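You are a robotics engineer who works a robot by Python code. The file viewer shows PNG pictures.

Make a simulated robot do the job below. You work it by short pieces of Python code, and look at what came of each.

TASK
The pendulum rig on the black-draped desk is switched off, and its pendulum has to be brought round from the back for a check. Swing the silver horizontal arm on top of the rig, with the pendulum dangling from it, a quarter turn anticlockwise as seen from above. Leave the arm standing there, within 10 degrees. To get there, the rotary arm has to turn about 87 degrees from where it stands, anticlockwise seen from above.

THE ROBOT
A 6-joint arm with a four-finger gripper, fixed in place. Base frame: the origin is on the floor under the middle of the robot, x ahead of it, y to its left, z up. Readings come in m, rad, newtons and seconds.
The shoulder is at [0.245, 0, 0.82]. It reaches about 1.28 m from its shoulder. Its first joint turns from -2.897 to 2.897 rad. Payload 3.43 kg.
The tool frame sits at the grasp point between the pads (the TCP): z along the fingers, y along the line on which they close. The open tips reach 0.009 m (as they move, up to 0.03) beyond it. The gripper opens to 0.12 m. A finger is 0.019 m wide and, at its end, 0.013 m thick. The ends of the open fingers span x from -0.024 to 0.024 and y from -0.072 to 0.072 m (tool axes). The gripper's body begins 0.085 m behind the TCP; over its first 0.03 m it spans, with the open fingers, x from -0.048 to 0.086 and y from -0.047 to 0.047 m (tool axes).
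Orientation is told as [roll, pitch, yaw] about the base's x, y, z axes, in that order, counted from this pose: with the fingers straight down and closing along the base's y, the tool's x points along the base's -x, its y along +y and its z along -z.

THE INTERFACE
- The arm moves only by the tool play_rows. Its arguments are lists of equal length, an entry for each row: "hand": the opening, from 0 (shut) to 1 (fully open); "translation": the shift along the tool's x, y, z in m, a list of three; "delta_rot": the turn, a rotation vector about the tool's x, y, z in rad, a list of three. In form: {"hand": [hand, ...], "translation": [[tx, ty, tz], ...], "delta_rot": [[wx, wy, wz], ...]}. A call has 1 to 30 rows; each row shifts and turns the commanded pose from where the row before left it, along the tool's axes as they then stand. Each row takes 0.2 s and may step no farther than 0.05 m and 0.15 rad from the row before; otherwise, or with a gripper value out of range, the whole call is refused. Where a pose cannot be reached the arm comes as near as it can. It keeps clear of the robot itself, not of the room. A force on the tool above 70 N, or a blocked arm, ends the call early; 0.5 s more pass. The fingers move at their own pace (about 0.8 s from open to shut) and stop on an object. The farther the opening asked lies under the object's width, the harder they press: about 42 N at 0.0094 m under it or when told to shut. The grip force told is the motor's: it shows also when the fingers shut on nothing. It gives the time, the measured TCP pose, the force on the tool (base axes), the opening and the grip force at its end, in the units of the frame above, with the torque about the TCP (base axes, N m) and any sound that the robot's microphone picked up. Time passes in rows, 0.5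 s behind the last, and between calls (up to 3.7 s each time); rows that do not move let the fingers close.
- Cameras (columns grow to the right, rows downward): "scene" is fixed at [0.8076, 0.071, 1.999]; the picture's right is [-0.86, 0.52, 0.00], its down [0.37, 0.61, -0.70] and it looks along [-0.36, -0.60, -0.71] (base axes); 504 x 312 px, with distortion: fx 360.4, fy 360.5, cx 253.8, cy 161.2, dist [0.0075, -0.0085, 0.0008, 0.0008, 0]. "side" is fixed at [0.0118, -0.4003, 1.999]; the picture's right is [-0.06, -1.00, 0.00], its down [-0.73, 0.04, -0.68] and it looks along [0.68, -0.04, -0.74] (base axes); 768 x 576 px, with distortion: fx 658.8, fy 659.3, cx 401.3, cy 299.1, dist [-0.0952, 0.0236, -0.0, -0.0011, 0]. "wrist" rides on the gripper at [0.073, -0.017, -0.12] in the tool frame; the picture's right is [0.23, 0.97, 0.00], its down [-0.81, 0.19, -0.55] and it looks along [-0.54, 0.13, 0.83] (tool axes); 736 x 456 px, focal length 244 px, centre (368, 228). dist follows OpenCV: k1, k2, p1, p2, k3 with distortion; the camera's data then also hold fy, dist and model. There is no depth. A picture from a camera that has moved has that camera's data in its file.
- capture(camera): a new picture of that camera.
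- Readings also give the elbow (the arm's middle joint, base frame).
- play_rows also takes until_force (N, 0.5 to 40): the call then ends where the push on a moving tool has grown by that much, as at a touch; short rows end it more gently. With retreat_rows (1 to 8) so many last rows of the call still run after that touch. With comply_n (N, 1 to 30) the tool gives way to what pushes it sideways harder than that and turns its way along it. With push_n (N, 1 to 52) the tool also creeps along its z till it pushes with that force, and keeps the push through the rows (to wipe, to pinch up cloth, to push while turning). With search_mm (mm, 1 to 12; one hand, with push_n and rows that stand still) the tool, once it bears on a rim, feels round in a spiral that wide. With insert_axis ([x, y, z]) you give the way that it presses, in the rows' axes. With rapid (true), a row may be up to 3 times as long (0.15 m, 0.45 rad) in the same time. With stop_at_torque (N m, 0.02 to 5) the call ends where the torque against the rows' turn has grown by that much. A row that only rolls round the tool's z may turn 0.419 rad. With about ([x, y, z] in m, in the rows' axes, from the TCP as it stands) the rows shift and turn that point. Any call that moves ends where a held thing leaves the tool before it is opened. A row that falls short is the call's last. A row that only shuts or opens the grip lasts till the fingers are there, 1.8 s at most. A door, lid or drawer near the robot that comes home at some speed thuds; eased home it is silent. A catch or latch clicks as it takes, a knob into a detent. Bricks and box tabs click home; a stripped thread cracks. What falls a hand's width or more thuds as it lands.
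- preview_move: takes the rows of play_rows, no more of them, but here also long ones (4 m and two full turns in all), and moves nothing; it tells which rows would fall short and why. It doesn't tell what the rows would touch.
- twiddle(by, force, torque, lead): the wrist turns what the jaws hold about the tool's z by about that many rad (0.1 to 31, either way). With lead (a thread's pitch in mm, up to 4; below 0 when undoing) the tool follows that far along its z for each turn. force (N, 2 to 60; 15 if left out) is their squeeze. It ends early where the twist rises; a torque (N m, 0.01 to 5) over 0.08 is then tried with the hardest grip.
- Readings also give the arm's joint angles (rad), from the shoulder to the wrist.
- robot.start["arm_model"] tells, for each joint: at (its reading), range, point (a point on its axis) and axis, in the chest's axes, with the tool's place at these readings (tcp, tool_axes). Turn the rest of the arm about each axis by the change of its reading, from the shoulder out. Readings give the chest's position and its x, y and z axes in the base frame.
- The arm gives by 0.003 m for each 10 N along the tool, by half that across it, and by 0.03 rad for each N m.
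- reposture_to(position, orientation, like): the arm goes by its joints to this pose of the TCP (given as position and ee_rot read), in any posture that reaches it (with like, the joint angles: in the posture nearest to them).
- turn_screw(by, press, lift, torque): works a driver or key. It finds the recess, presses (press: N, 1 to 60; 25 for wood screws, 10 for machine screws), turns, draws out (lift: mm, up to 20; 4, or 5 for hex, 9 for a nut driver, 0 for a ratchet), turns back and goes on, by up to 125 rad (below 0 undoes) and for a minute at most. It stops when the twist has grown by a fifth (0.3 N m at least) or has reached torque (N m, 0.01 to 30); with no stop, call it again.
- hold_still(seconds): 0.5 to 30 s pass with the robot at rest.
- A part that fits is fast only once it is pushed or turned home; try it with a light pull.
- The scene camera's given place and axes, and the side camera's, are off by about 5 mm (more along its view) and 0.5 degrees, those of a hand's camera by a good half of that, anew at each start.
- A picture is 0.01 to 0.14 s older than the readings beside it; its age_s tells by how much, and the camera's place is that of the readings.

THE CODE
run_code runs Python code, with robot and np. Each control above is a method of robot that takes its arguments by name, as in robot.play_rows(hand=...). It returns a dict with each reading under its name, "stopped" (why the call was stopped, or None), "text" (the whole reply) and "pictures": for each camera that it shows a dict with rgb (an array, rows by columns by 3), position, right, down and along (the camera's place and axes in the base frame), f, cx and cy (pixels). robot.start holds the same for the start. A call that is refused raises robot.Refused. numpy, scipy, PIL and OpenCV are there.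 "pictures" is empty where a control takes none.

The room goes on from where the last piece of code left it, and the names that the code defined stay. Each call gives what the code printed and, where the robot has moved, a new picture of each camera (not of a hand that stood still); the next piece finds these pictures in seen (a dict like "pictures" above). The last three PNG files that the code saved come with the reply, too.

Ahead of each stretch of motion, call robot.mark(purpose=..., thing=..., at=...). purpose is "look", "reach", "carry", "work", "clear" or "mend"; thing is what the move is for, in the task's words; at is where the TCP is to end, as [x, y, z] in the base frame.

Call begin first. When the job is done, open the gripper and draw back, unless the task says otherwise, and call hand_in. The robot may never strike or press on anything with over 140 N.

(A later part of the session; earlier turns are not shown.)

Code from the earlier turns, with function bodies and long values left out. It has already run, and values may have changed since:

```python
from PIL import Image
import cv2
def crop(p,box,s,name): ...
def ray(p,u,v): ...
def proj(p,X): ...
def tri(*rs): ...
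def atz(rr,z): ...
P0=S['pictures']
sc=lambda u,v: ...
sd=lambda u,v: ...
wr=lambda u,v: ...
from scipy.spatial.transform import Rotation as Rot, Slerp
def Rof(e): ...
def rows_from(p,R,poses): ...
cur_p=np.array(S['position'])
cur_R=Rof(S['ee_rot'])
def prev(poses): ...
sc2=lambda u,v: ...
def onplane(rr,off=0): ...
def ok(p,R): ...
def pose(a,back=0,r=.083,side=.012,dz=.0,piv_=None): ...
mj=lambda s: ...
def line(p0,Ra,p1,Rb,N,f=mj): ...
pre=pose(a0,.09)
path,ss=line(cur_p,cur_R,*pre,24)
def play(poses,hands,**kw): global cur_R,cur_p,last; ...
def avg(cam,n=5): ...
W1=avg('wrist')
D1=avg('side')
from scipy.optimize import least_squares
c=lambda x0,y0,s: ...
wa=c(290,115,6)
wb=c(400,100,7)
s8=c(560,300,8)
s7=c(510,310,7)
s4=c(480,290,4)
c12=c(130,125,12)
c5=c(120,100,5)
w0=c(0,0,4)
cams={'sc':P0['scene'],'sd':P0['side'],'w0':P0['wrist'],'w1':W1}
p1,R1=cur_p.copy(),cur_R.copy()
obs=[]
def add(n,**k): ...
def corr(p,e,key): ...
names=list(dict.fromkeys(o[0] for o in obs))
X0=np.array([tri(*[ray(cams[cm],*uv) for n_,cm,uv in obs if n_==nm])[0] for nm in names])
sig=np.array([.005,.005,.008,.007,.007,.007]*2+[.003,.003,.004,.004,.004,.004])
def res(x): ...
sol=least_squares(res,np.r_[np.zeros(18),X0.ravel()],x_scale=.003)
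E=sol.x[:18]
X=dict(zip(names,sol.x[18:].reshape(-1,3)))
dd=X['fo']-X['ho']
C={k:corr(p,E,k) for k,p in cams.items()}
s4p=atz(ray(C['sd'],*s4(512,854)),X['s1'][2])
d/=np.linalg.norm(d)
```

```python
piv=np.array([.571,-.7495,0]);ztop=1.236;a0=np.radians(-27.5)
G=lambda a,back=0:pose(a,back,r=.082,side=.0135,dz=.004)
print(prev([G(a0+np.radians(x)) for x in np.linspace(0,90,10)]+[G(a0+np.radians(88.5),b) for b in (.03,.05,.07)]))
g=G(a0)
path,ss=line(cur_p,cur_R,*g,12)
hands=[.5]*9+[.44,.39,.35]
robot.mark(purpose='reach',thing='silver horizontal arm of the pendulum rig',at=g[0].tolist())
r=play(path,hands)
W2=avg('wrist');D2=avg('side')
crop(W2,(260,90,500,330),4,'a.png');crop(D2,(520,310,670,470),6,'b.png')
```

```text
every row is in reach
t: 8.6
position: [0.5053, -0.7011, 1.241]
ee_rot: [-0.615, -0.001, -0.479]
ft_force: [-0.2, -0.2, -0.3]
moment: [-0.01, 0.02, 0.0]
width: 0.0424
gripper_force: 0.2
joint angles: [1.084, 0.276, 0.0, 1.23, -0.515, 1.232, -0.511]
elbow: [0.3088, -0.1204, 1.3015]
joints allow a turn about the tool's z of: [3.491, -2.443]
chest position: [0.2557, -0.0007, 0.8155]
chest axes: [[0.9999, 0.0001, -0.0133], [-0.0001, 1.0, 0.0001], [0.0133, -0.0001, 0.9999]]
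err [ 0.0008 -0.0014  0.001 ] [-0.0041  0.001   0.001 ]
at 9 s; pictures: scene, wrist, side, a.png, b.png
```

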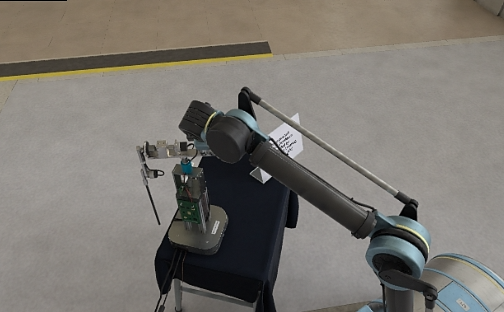

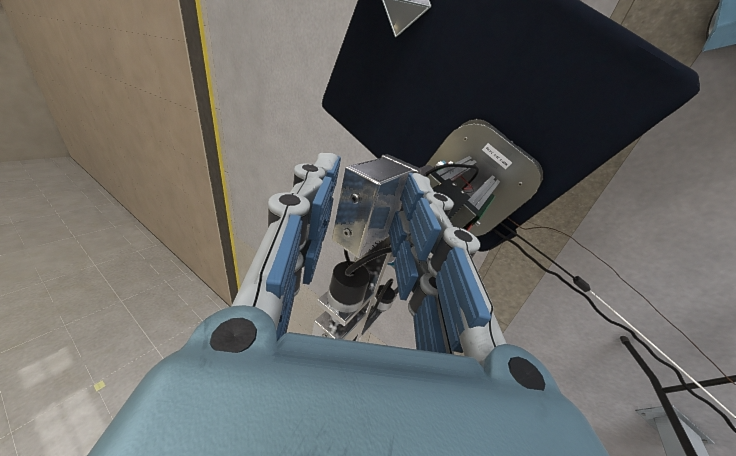

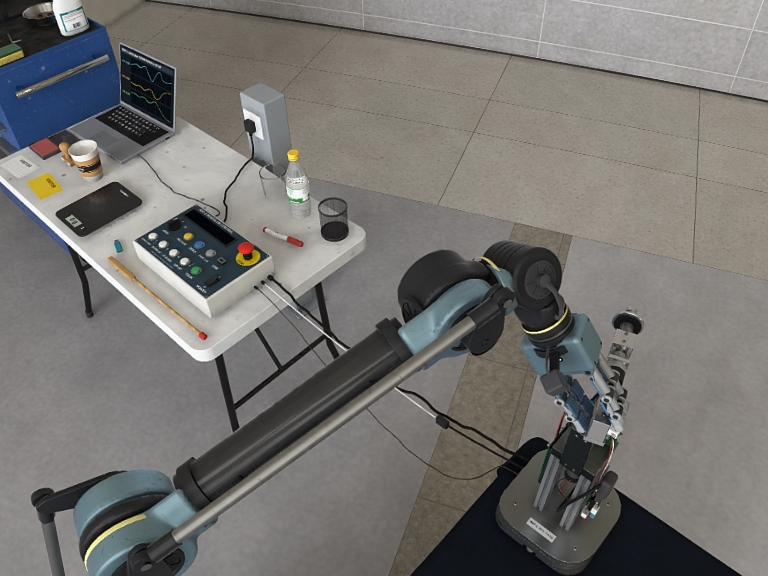

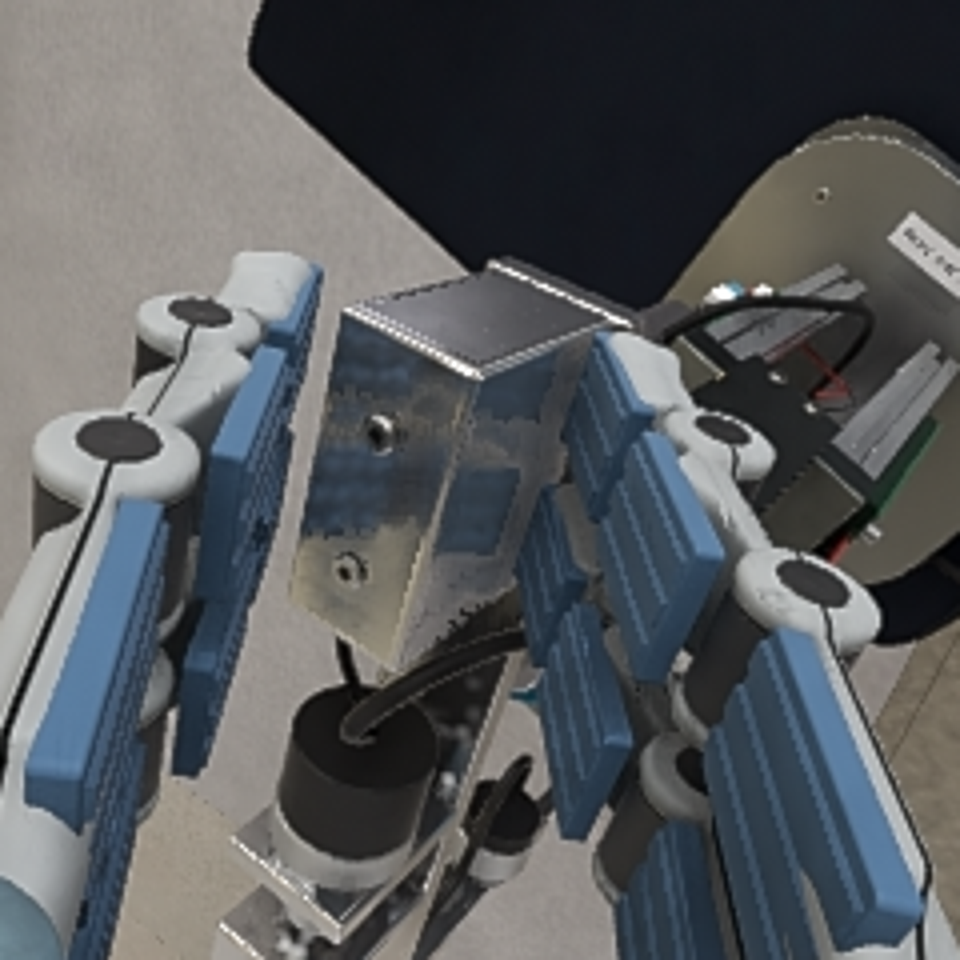

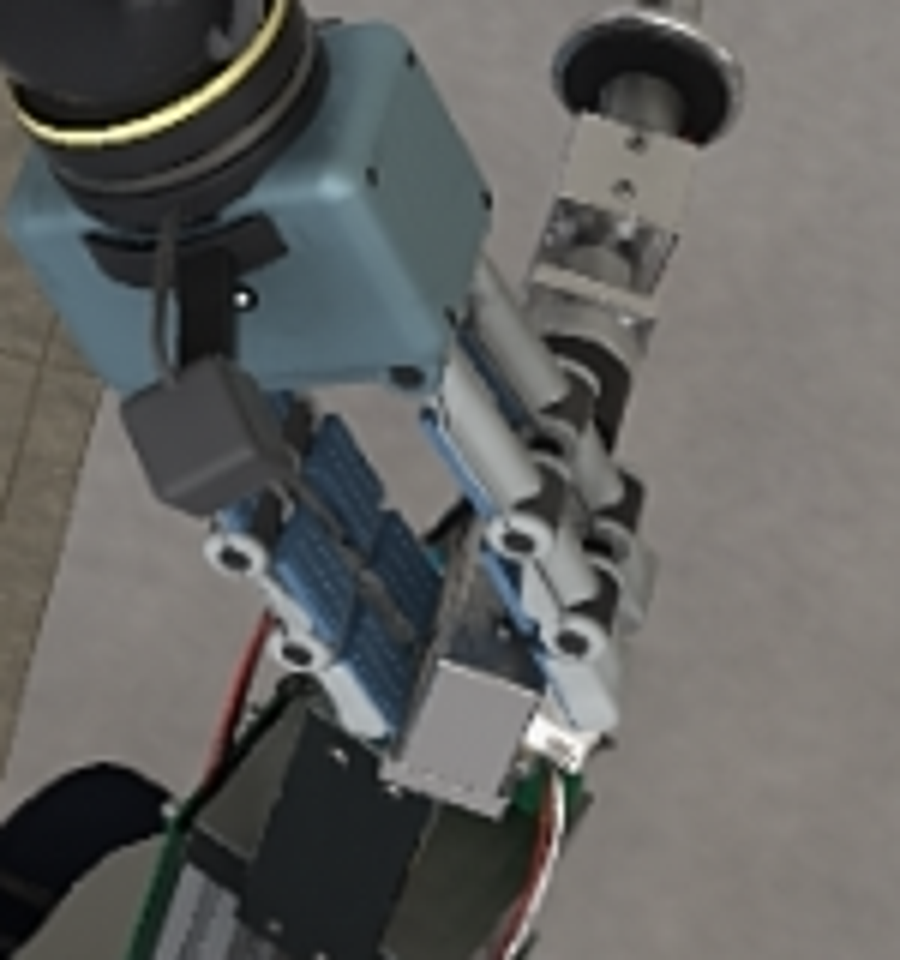

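```python
ramp=np.sin(np.pi/2*(np.arange(9)+.5)/9)**2
v=np.r_[ramp,np.ones(12)*1.47,ramp[::-1]]
s=np.cumsum(v)/v.sum()
turn=np.radians(88.5)
path=[G(a0+turn*x) for x in s]
print(np.linalg.norm(np.diff([p for p,_ in path],axis=0),axis=1))
robot.mark(purpose='work',thing='silver horizontal arm of the pendulum rig',at=path[-1][0].tolist())
r=play(path,[.35]*30,until_force=10)
W3=avg('wrist',3);D3=avg('side',3);C3=avg('scene',3)
crop(W3,(260,90,500,330),4,'a.png');crop(D3,(480,310,700,530),5,'b.png');crop(C3,(120,100,320,290),5,'c.png')
```

```text
[0.0003 0.0009 0.0016 0.0024 0.0032 0.004  0.0045 0.0048 0.0071 0.0071
 0.0071 0.0071 0.0071 0.0071 0.0071 0.0071 0.0071 0.0071 0.0071 0.0071
 0.0048 0.0045 0.004  0.0032 0.0024 0.0016 0.0009 0.0003 0.    ]
t: 15.9
position: [0.5186, -0.8154, 1.239]
ee_rot: [-0.61, -0.001, 1.065]
ft_force: [0.9, -0.2, -0.8]
moment: [-0.01, -0.01, -0.03]
width: 0.0424
gripper_force: 0.2
joint angles: [1.396, 0.565, 0.0, 1.093, 0.515, 1.201, -2.557]
elbow: [0.2898, -0.2629, 1.2416]
joints allow a turn about the tool's z of: [5.411, -0.349]
chest position: [0.2556, -0.0007, 0.8156]
chest axes: [[0.9999, 0.0001, -0.0133], [-0.0001, 1.0, 0.0001], [0.0133, -0.0001, 0.9999]]
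err [-0.0008 -0.0007 -0.001 ] [0.0013 0.0003 0.0003]
at 16 s; pictures: scene, wrist, side, a.png, b.png, c.png
```

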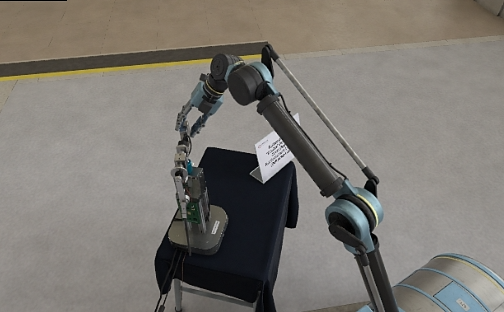

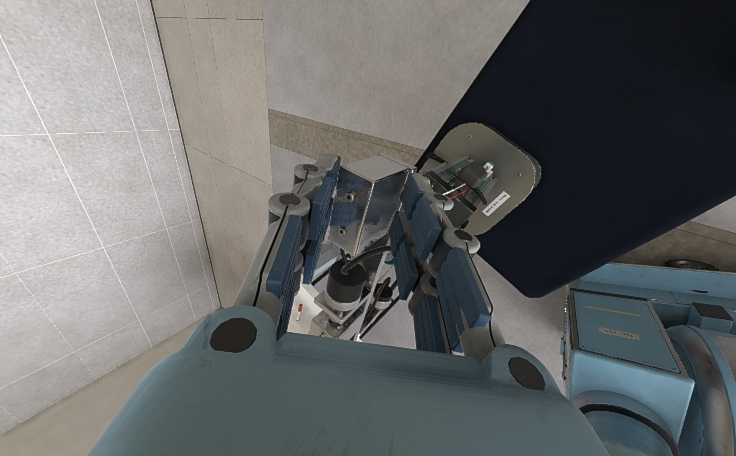

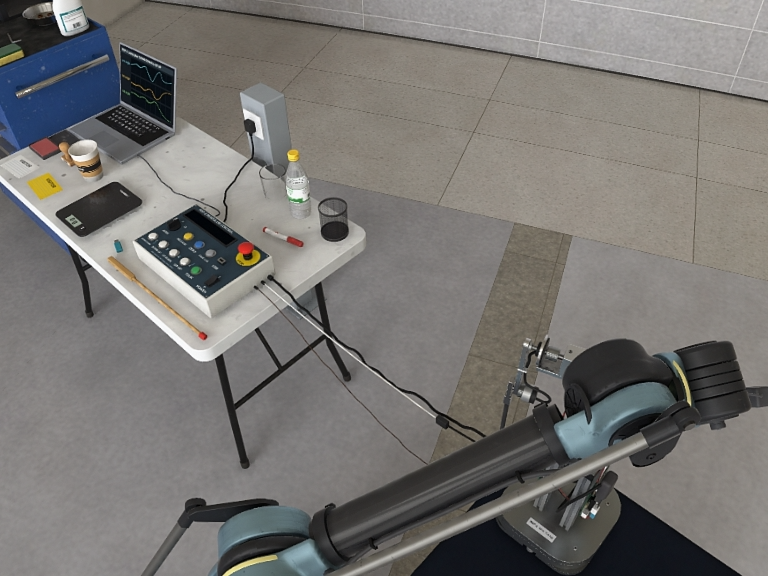

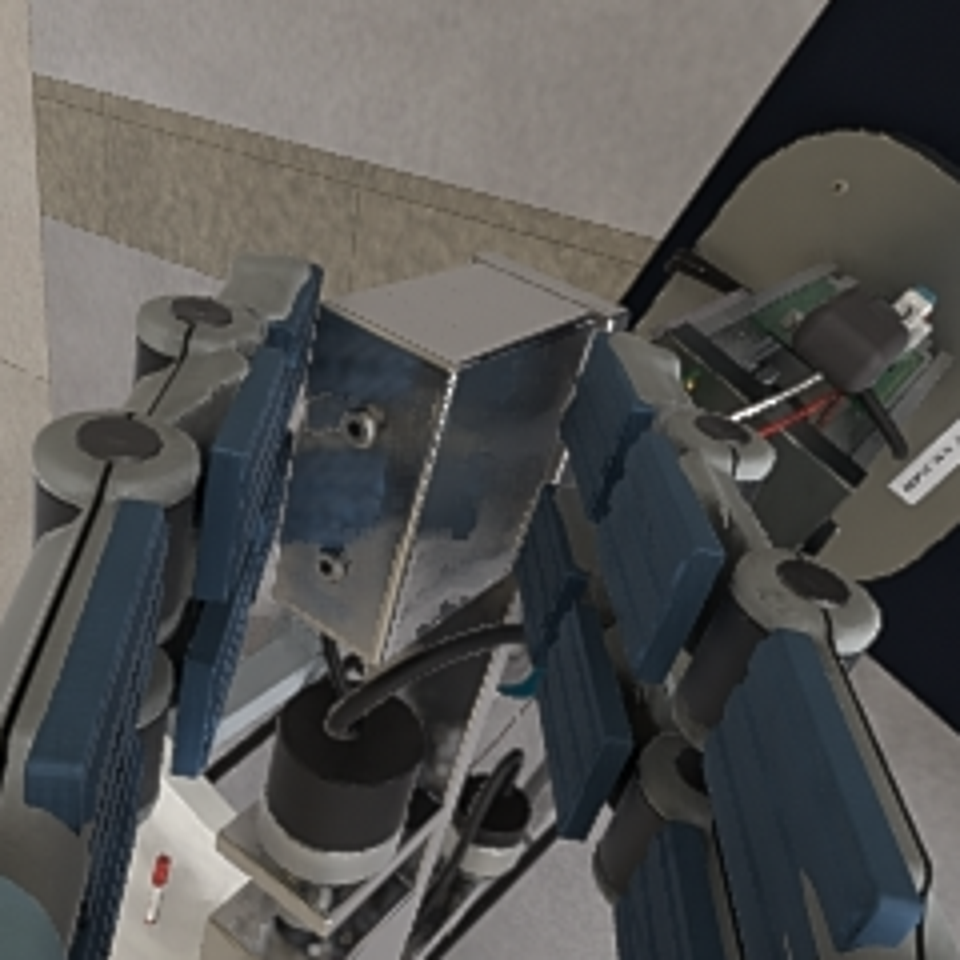

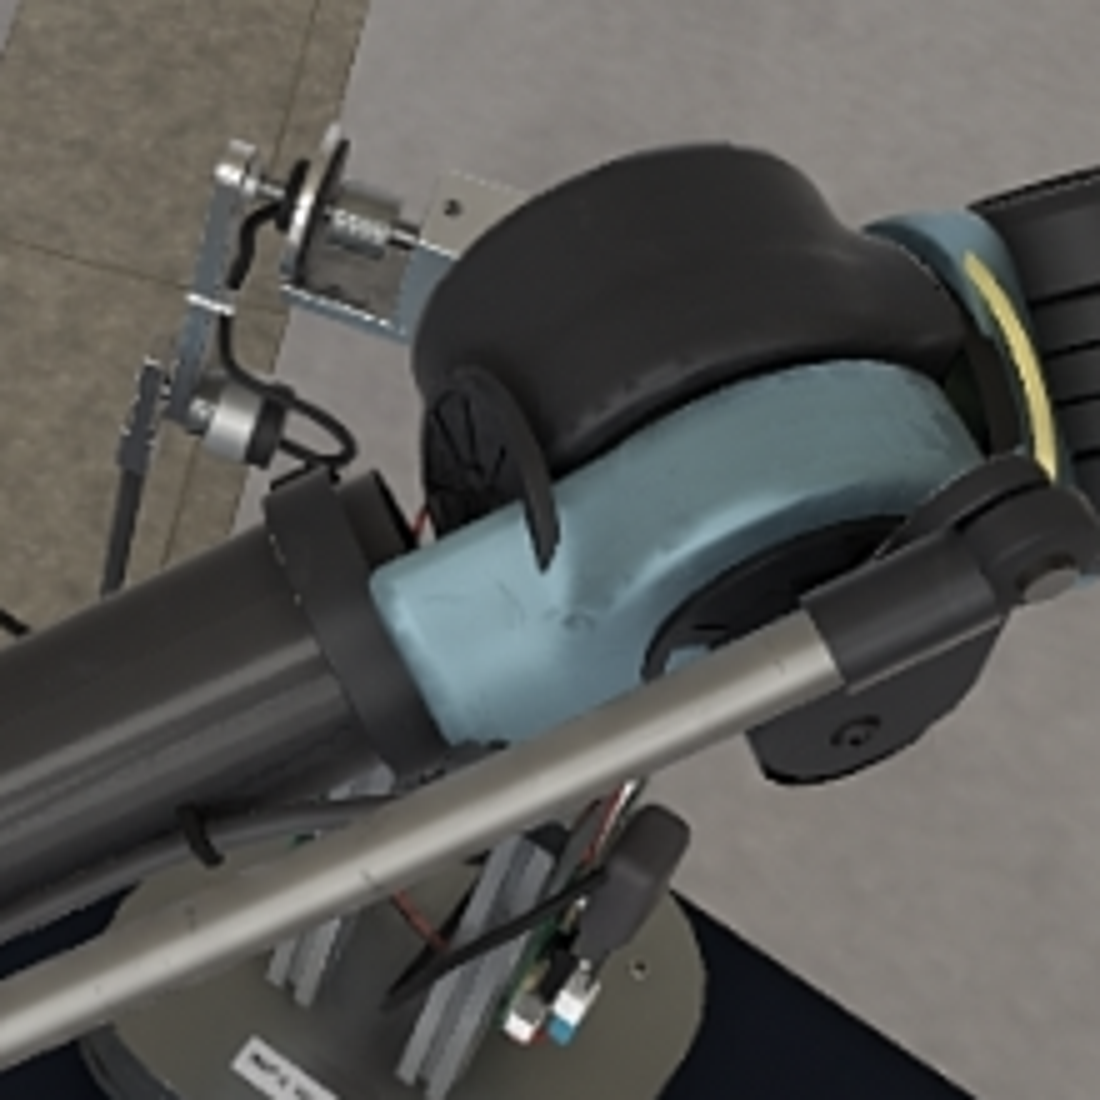

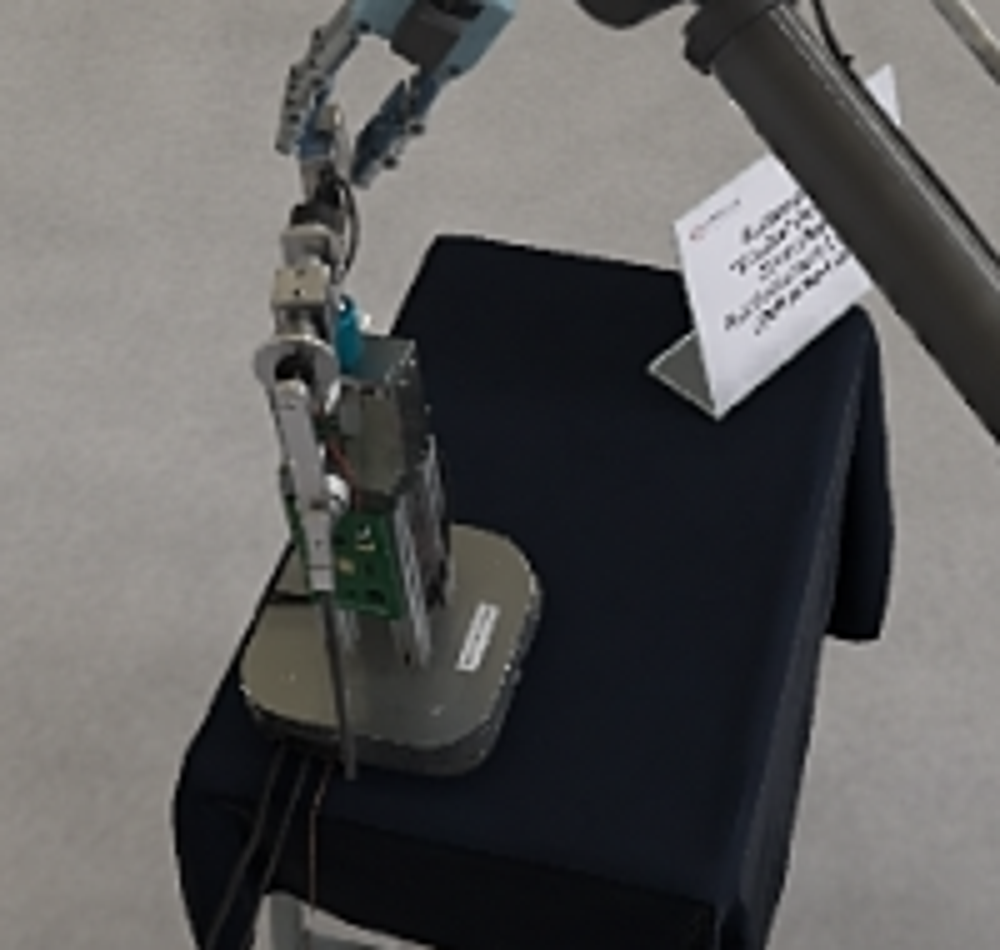

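```python
Wc=corr(W3,E,'w');w4=c(260,90,4)
ho=atz(ray(Wc,*w4(361,426)),1.2377);hi=atz(ray(Wc,*w4(331,565)),1.2377)
fo=atz(ray(C['sd'],*c(480,310,5)(453,208)),1.2349)
ang=lambda v:np.degrees(np.arctan2(v[1],v[0]))
print(ho,hi,fo,ang(fo-ho)+27.5,ang(piv-ho)+27.5,ang(fo-piv)+27.5)
ims=[C3];ws=[W3]
for i in range(2):
    r=robot.hold_still(seconds=.7);print(r['t'],r['ft_force'])
    ims.append(avg('scene',2));ws.append(avg('wrist',2))
Image.fromarray(np.hstack([i['rgb'][115:265,160:210] for i in ims])).resize((900,900),Image.BICUBIC).save('a.png')
Image.fromarray(np.hstack([i['rgb'][140:340,310:420] for i in ws])).resize((1320,800),Image.BICUBIC).save('b.png')
```

```text
[ 0.5293 -0.8307  1.2377] [ 0.5414 -0.8087  1.2377] [ 0.6051 -0.6881  1.2349] 89.51029743709552 90.35307580350326 88.4146928938732
17.1 [0.2, 0.4, 0.4]
18.1 [0.5, 0.7, -0.3]
at 18 s; pictures: scene, wrist, side, a.png, b.png
```

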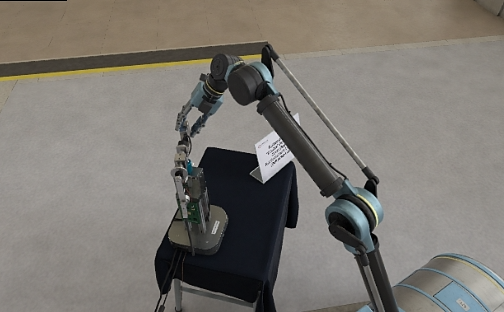

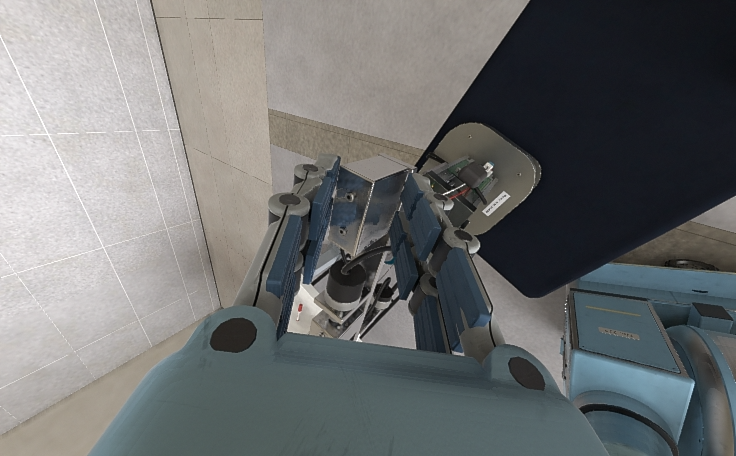

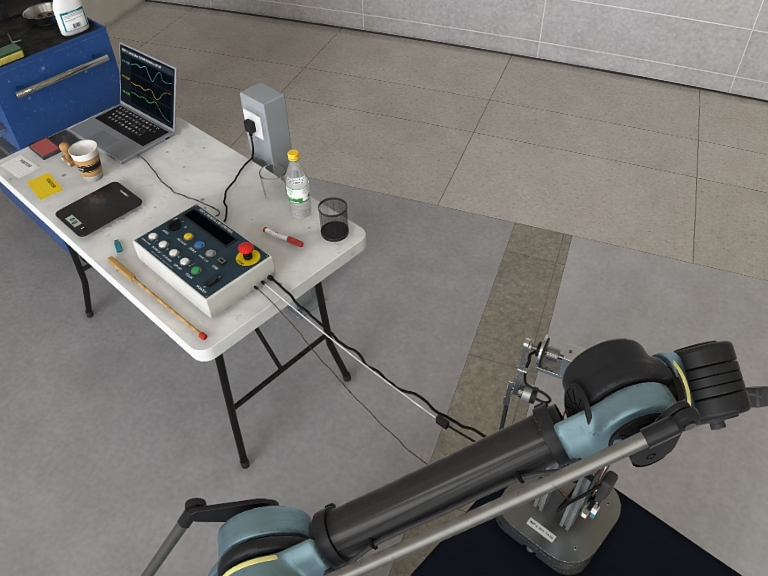

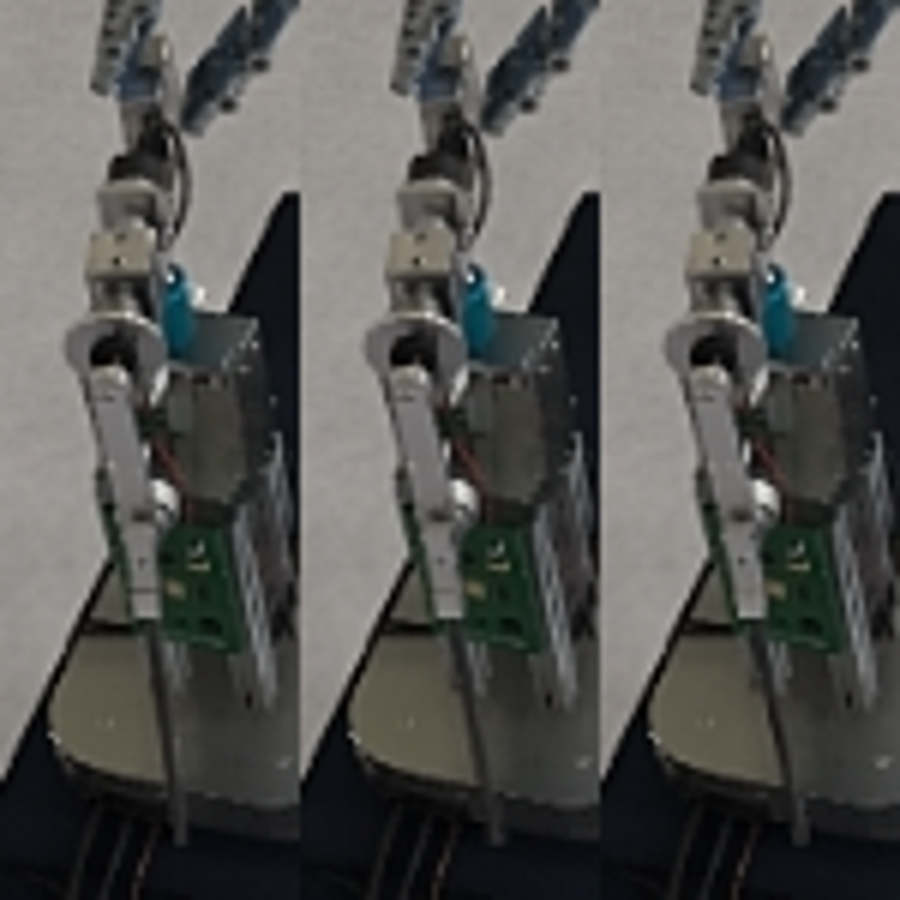

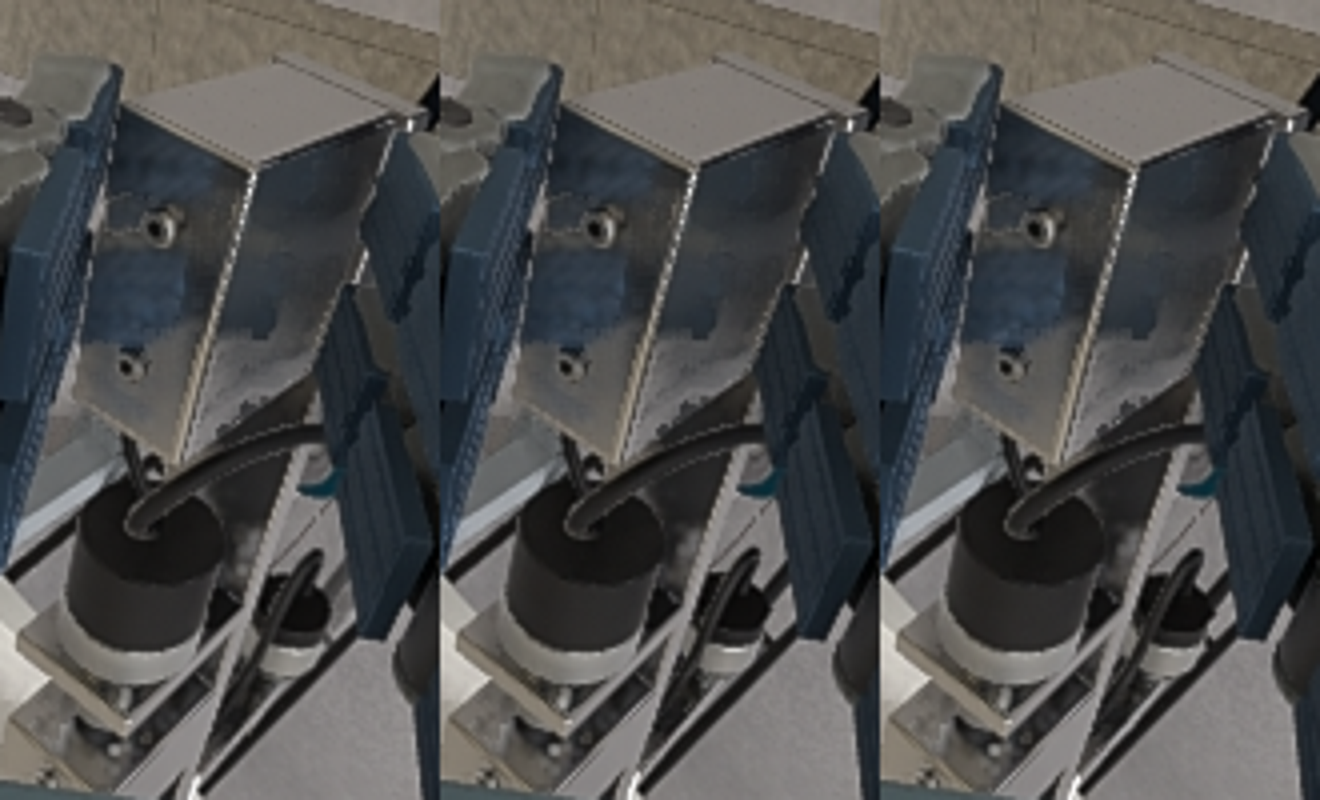

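```python
b0=cur_p.copy();b1=b0-cur_R[:,2]*.05;b2=b0-cur_R[:,2]*.09;b3=np.array([.41,-.68,1.32])
N=14
ss=np.array([mj((i+1)/N) for i in range(N)])
path=[((1-t)**3*b0+3*(1-t)**2*t*b1+3*(1-t)*t*t*b2+t**3*b3,cur_R.copy()) for t in ss]
hands=np.minimum(1,.5+.1*np.arange(N))
t=prev(path);print(t)
if t.startswith('every'):
    robot.mark(purpose='clear',thing='silver horizontal arm of the pendulum rig',at=b3.tolist())
    r=play(path,hands)
    D4=avg('side',3);C4=avg('scene',3)
    robot.hold_still(seconds=2)
    D5=avg('side',3);C5=avg('scene',3);W5=avg('wrist',3)
    Rz=Rot.from_euler('z',89.5,degrees=True).as_matrix()
    pts=np.array([piv+Rz@(X[k]-piv) for k in('ho','hi','fi','fo','oR','oL','iL','iR')]+[X['s1'],X['s2'],X['s3']])
    def over(p,key,box,s,name):
        im=np.array(Image.fromarray(p['rgb']).crop(box).resize(((box[2]-box[0])*s,(box[3]-box[1])*s),Image.BICUBIC))
        for u_,v_ in proj(corr(p,E,key),pts):cv2.circle(im,(int((u_-box[0])*s),int((v_-box[1])*s)),4,(255,0,0),1)
        Image.fromarray(im).save(name)
    over(D5,'sd',(480,310,700,576),4,'a.png');over(C5,'sc',(140,90,300,270),6,'b.png');over(W5,'w',(180,60,500,300),3,'c.png')
```

```text
every row is in reach
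t: 21.8
position: [0.4099, -0.6789, 1.3206]
ee_rot: [-0.608, -0.002, 1.066]
ft_force: [-0.4, -0.4, 0.4]
moment: [0.01, 0.0, 0.01]
width: 0.1198
gripper_force: 0.1
joint angles: [1.532, 0.265, 0.0, 1.042, 0.55, 1.269, -2.681]
elbow: [0.2501, -0.1301, 1.3007]
joints allow a turn about the tool's z of: [5.585, -0.349]
chest position: [0.2556, -0.0007, 0.8156]
chest axes: [[0.9999, 0.0, -0.0132], [0.0, 1.0, 0.0], [0.0132, 0.0, 0.9999]]
err [-0.0001  0.0011  0.0006] [0.0018 0.0013 0.001 ]
at 24 s; pictures: scene, wrist, side, a.png, b.png, c.png
```

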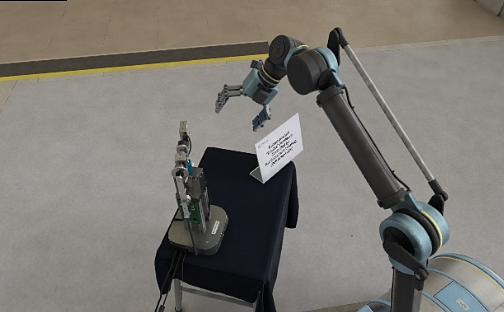

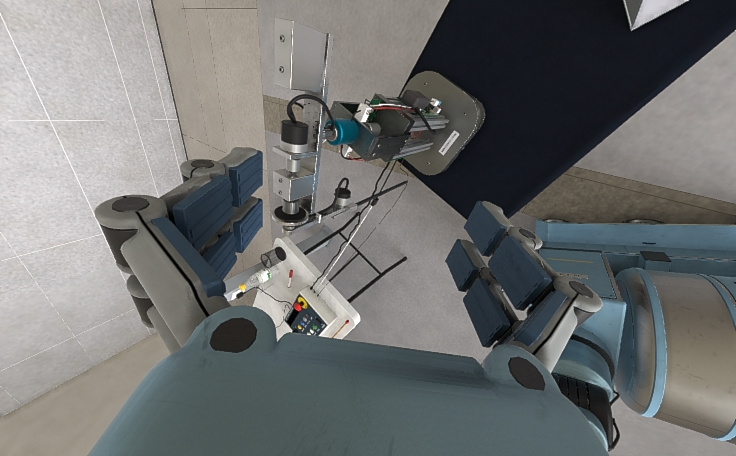

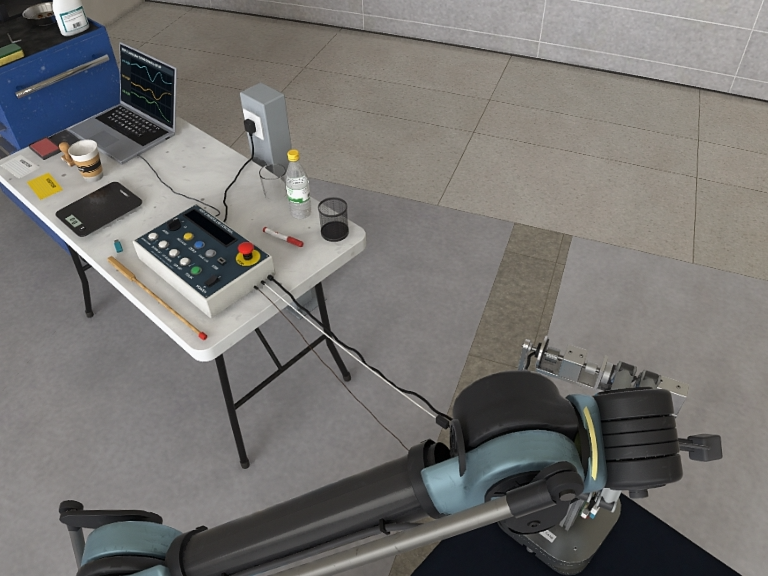

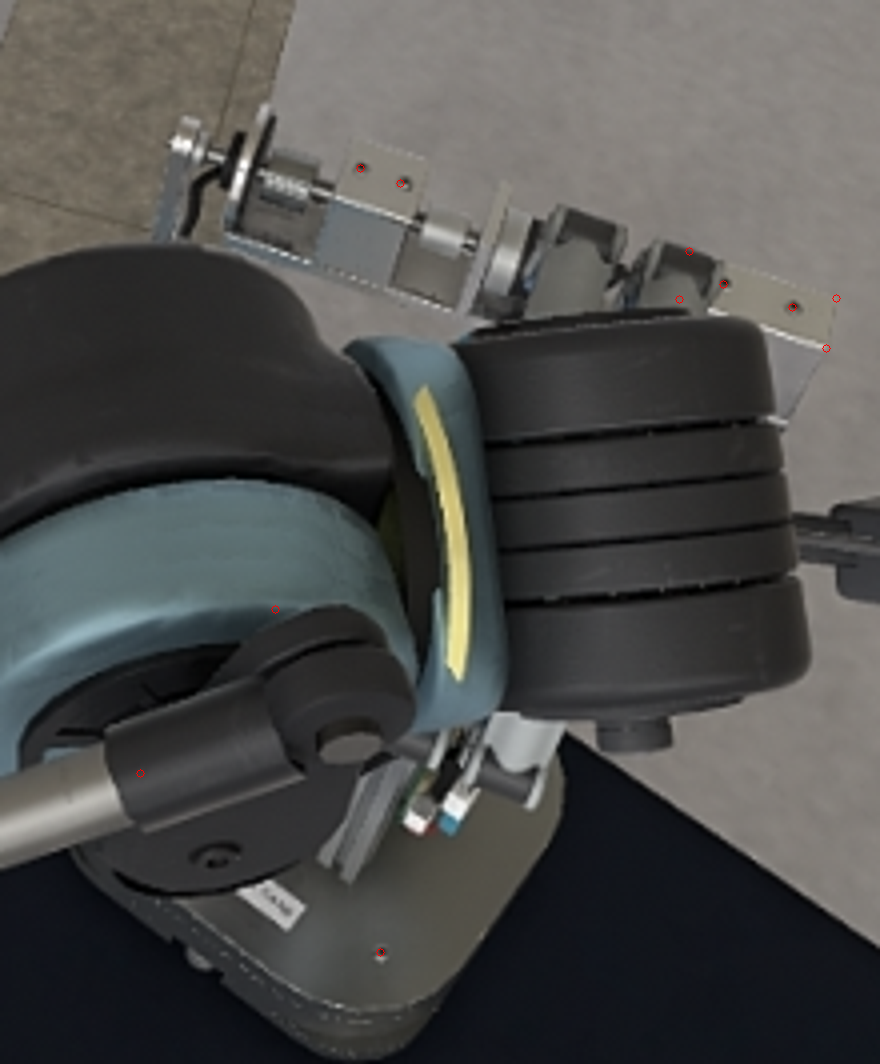

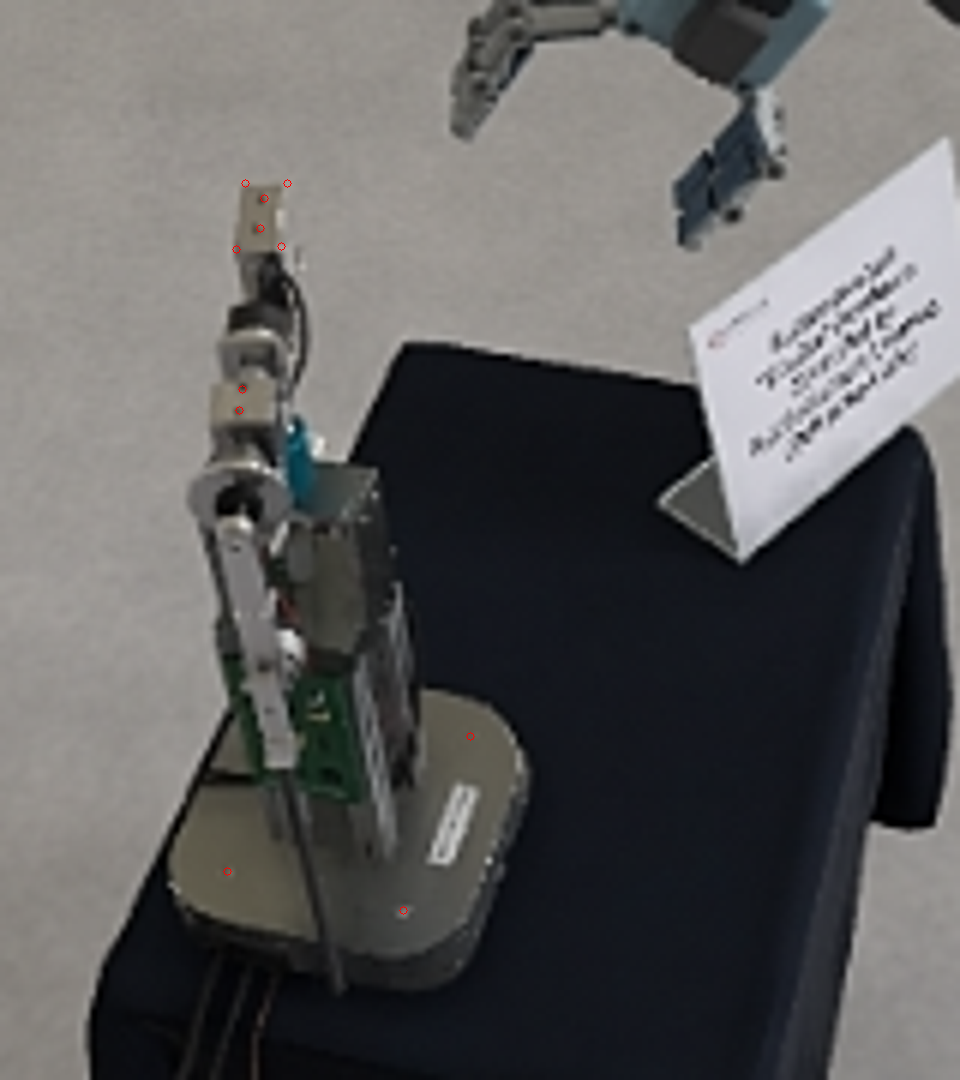

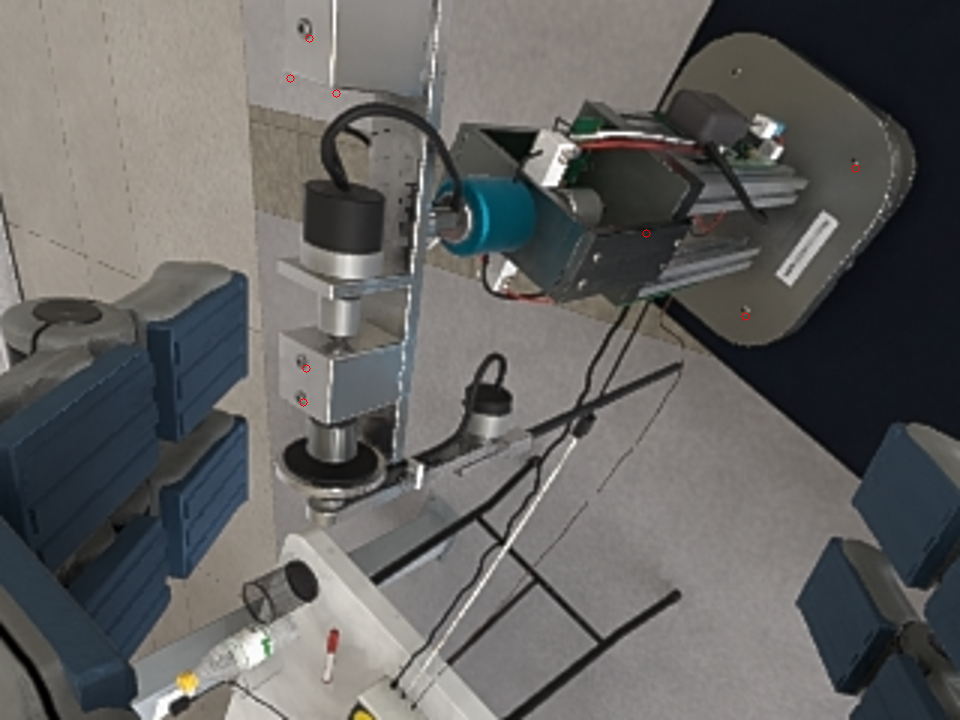

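Request:
hand_in()

```text
Handed in.
```

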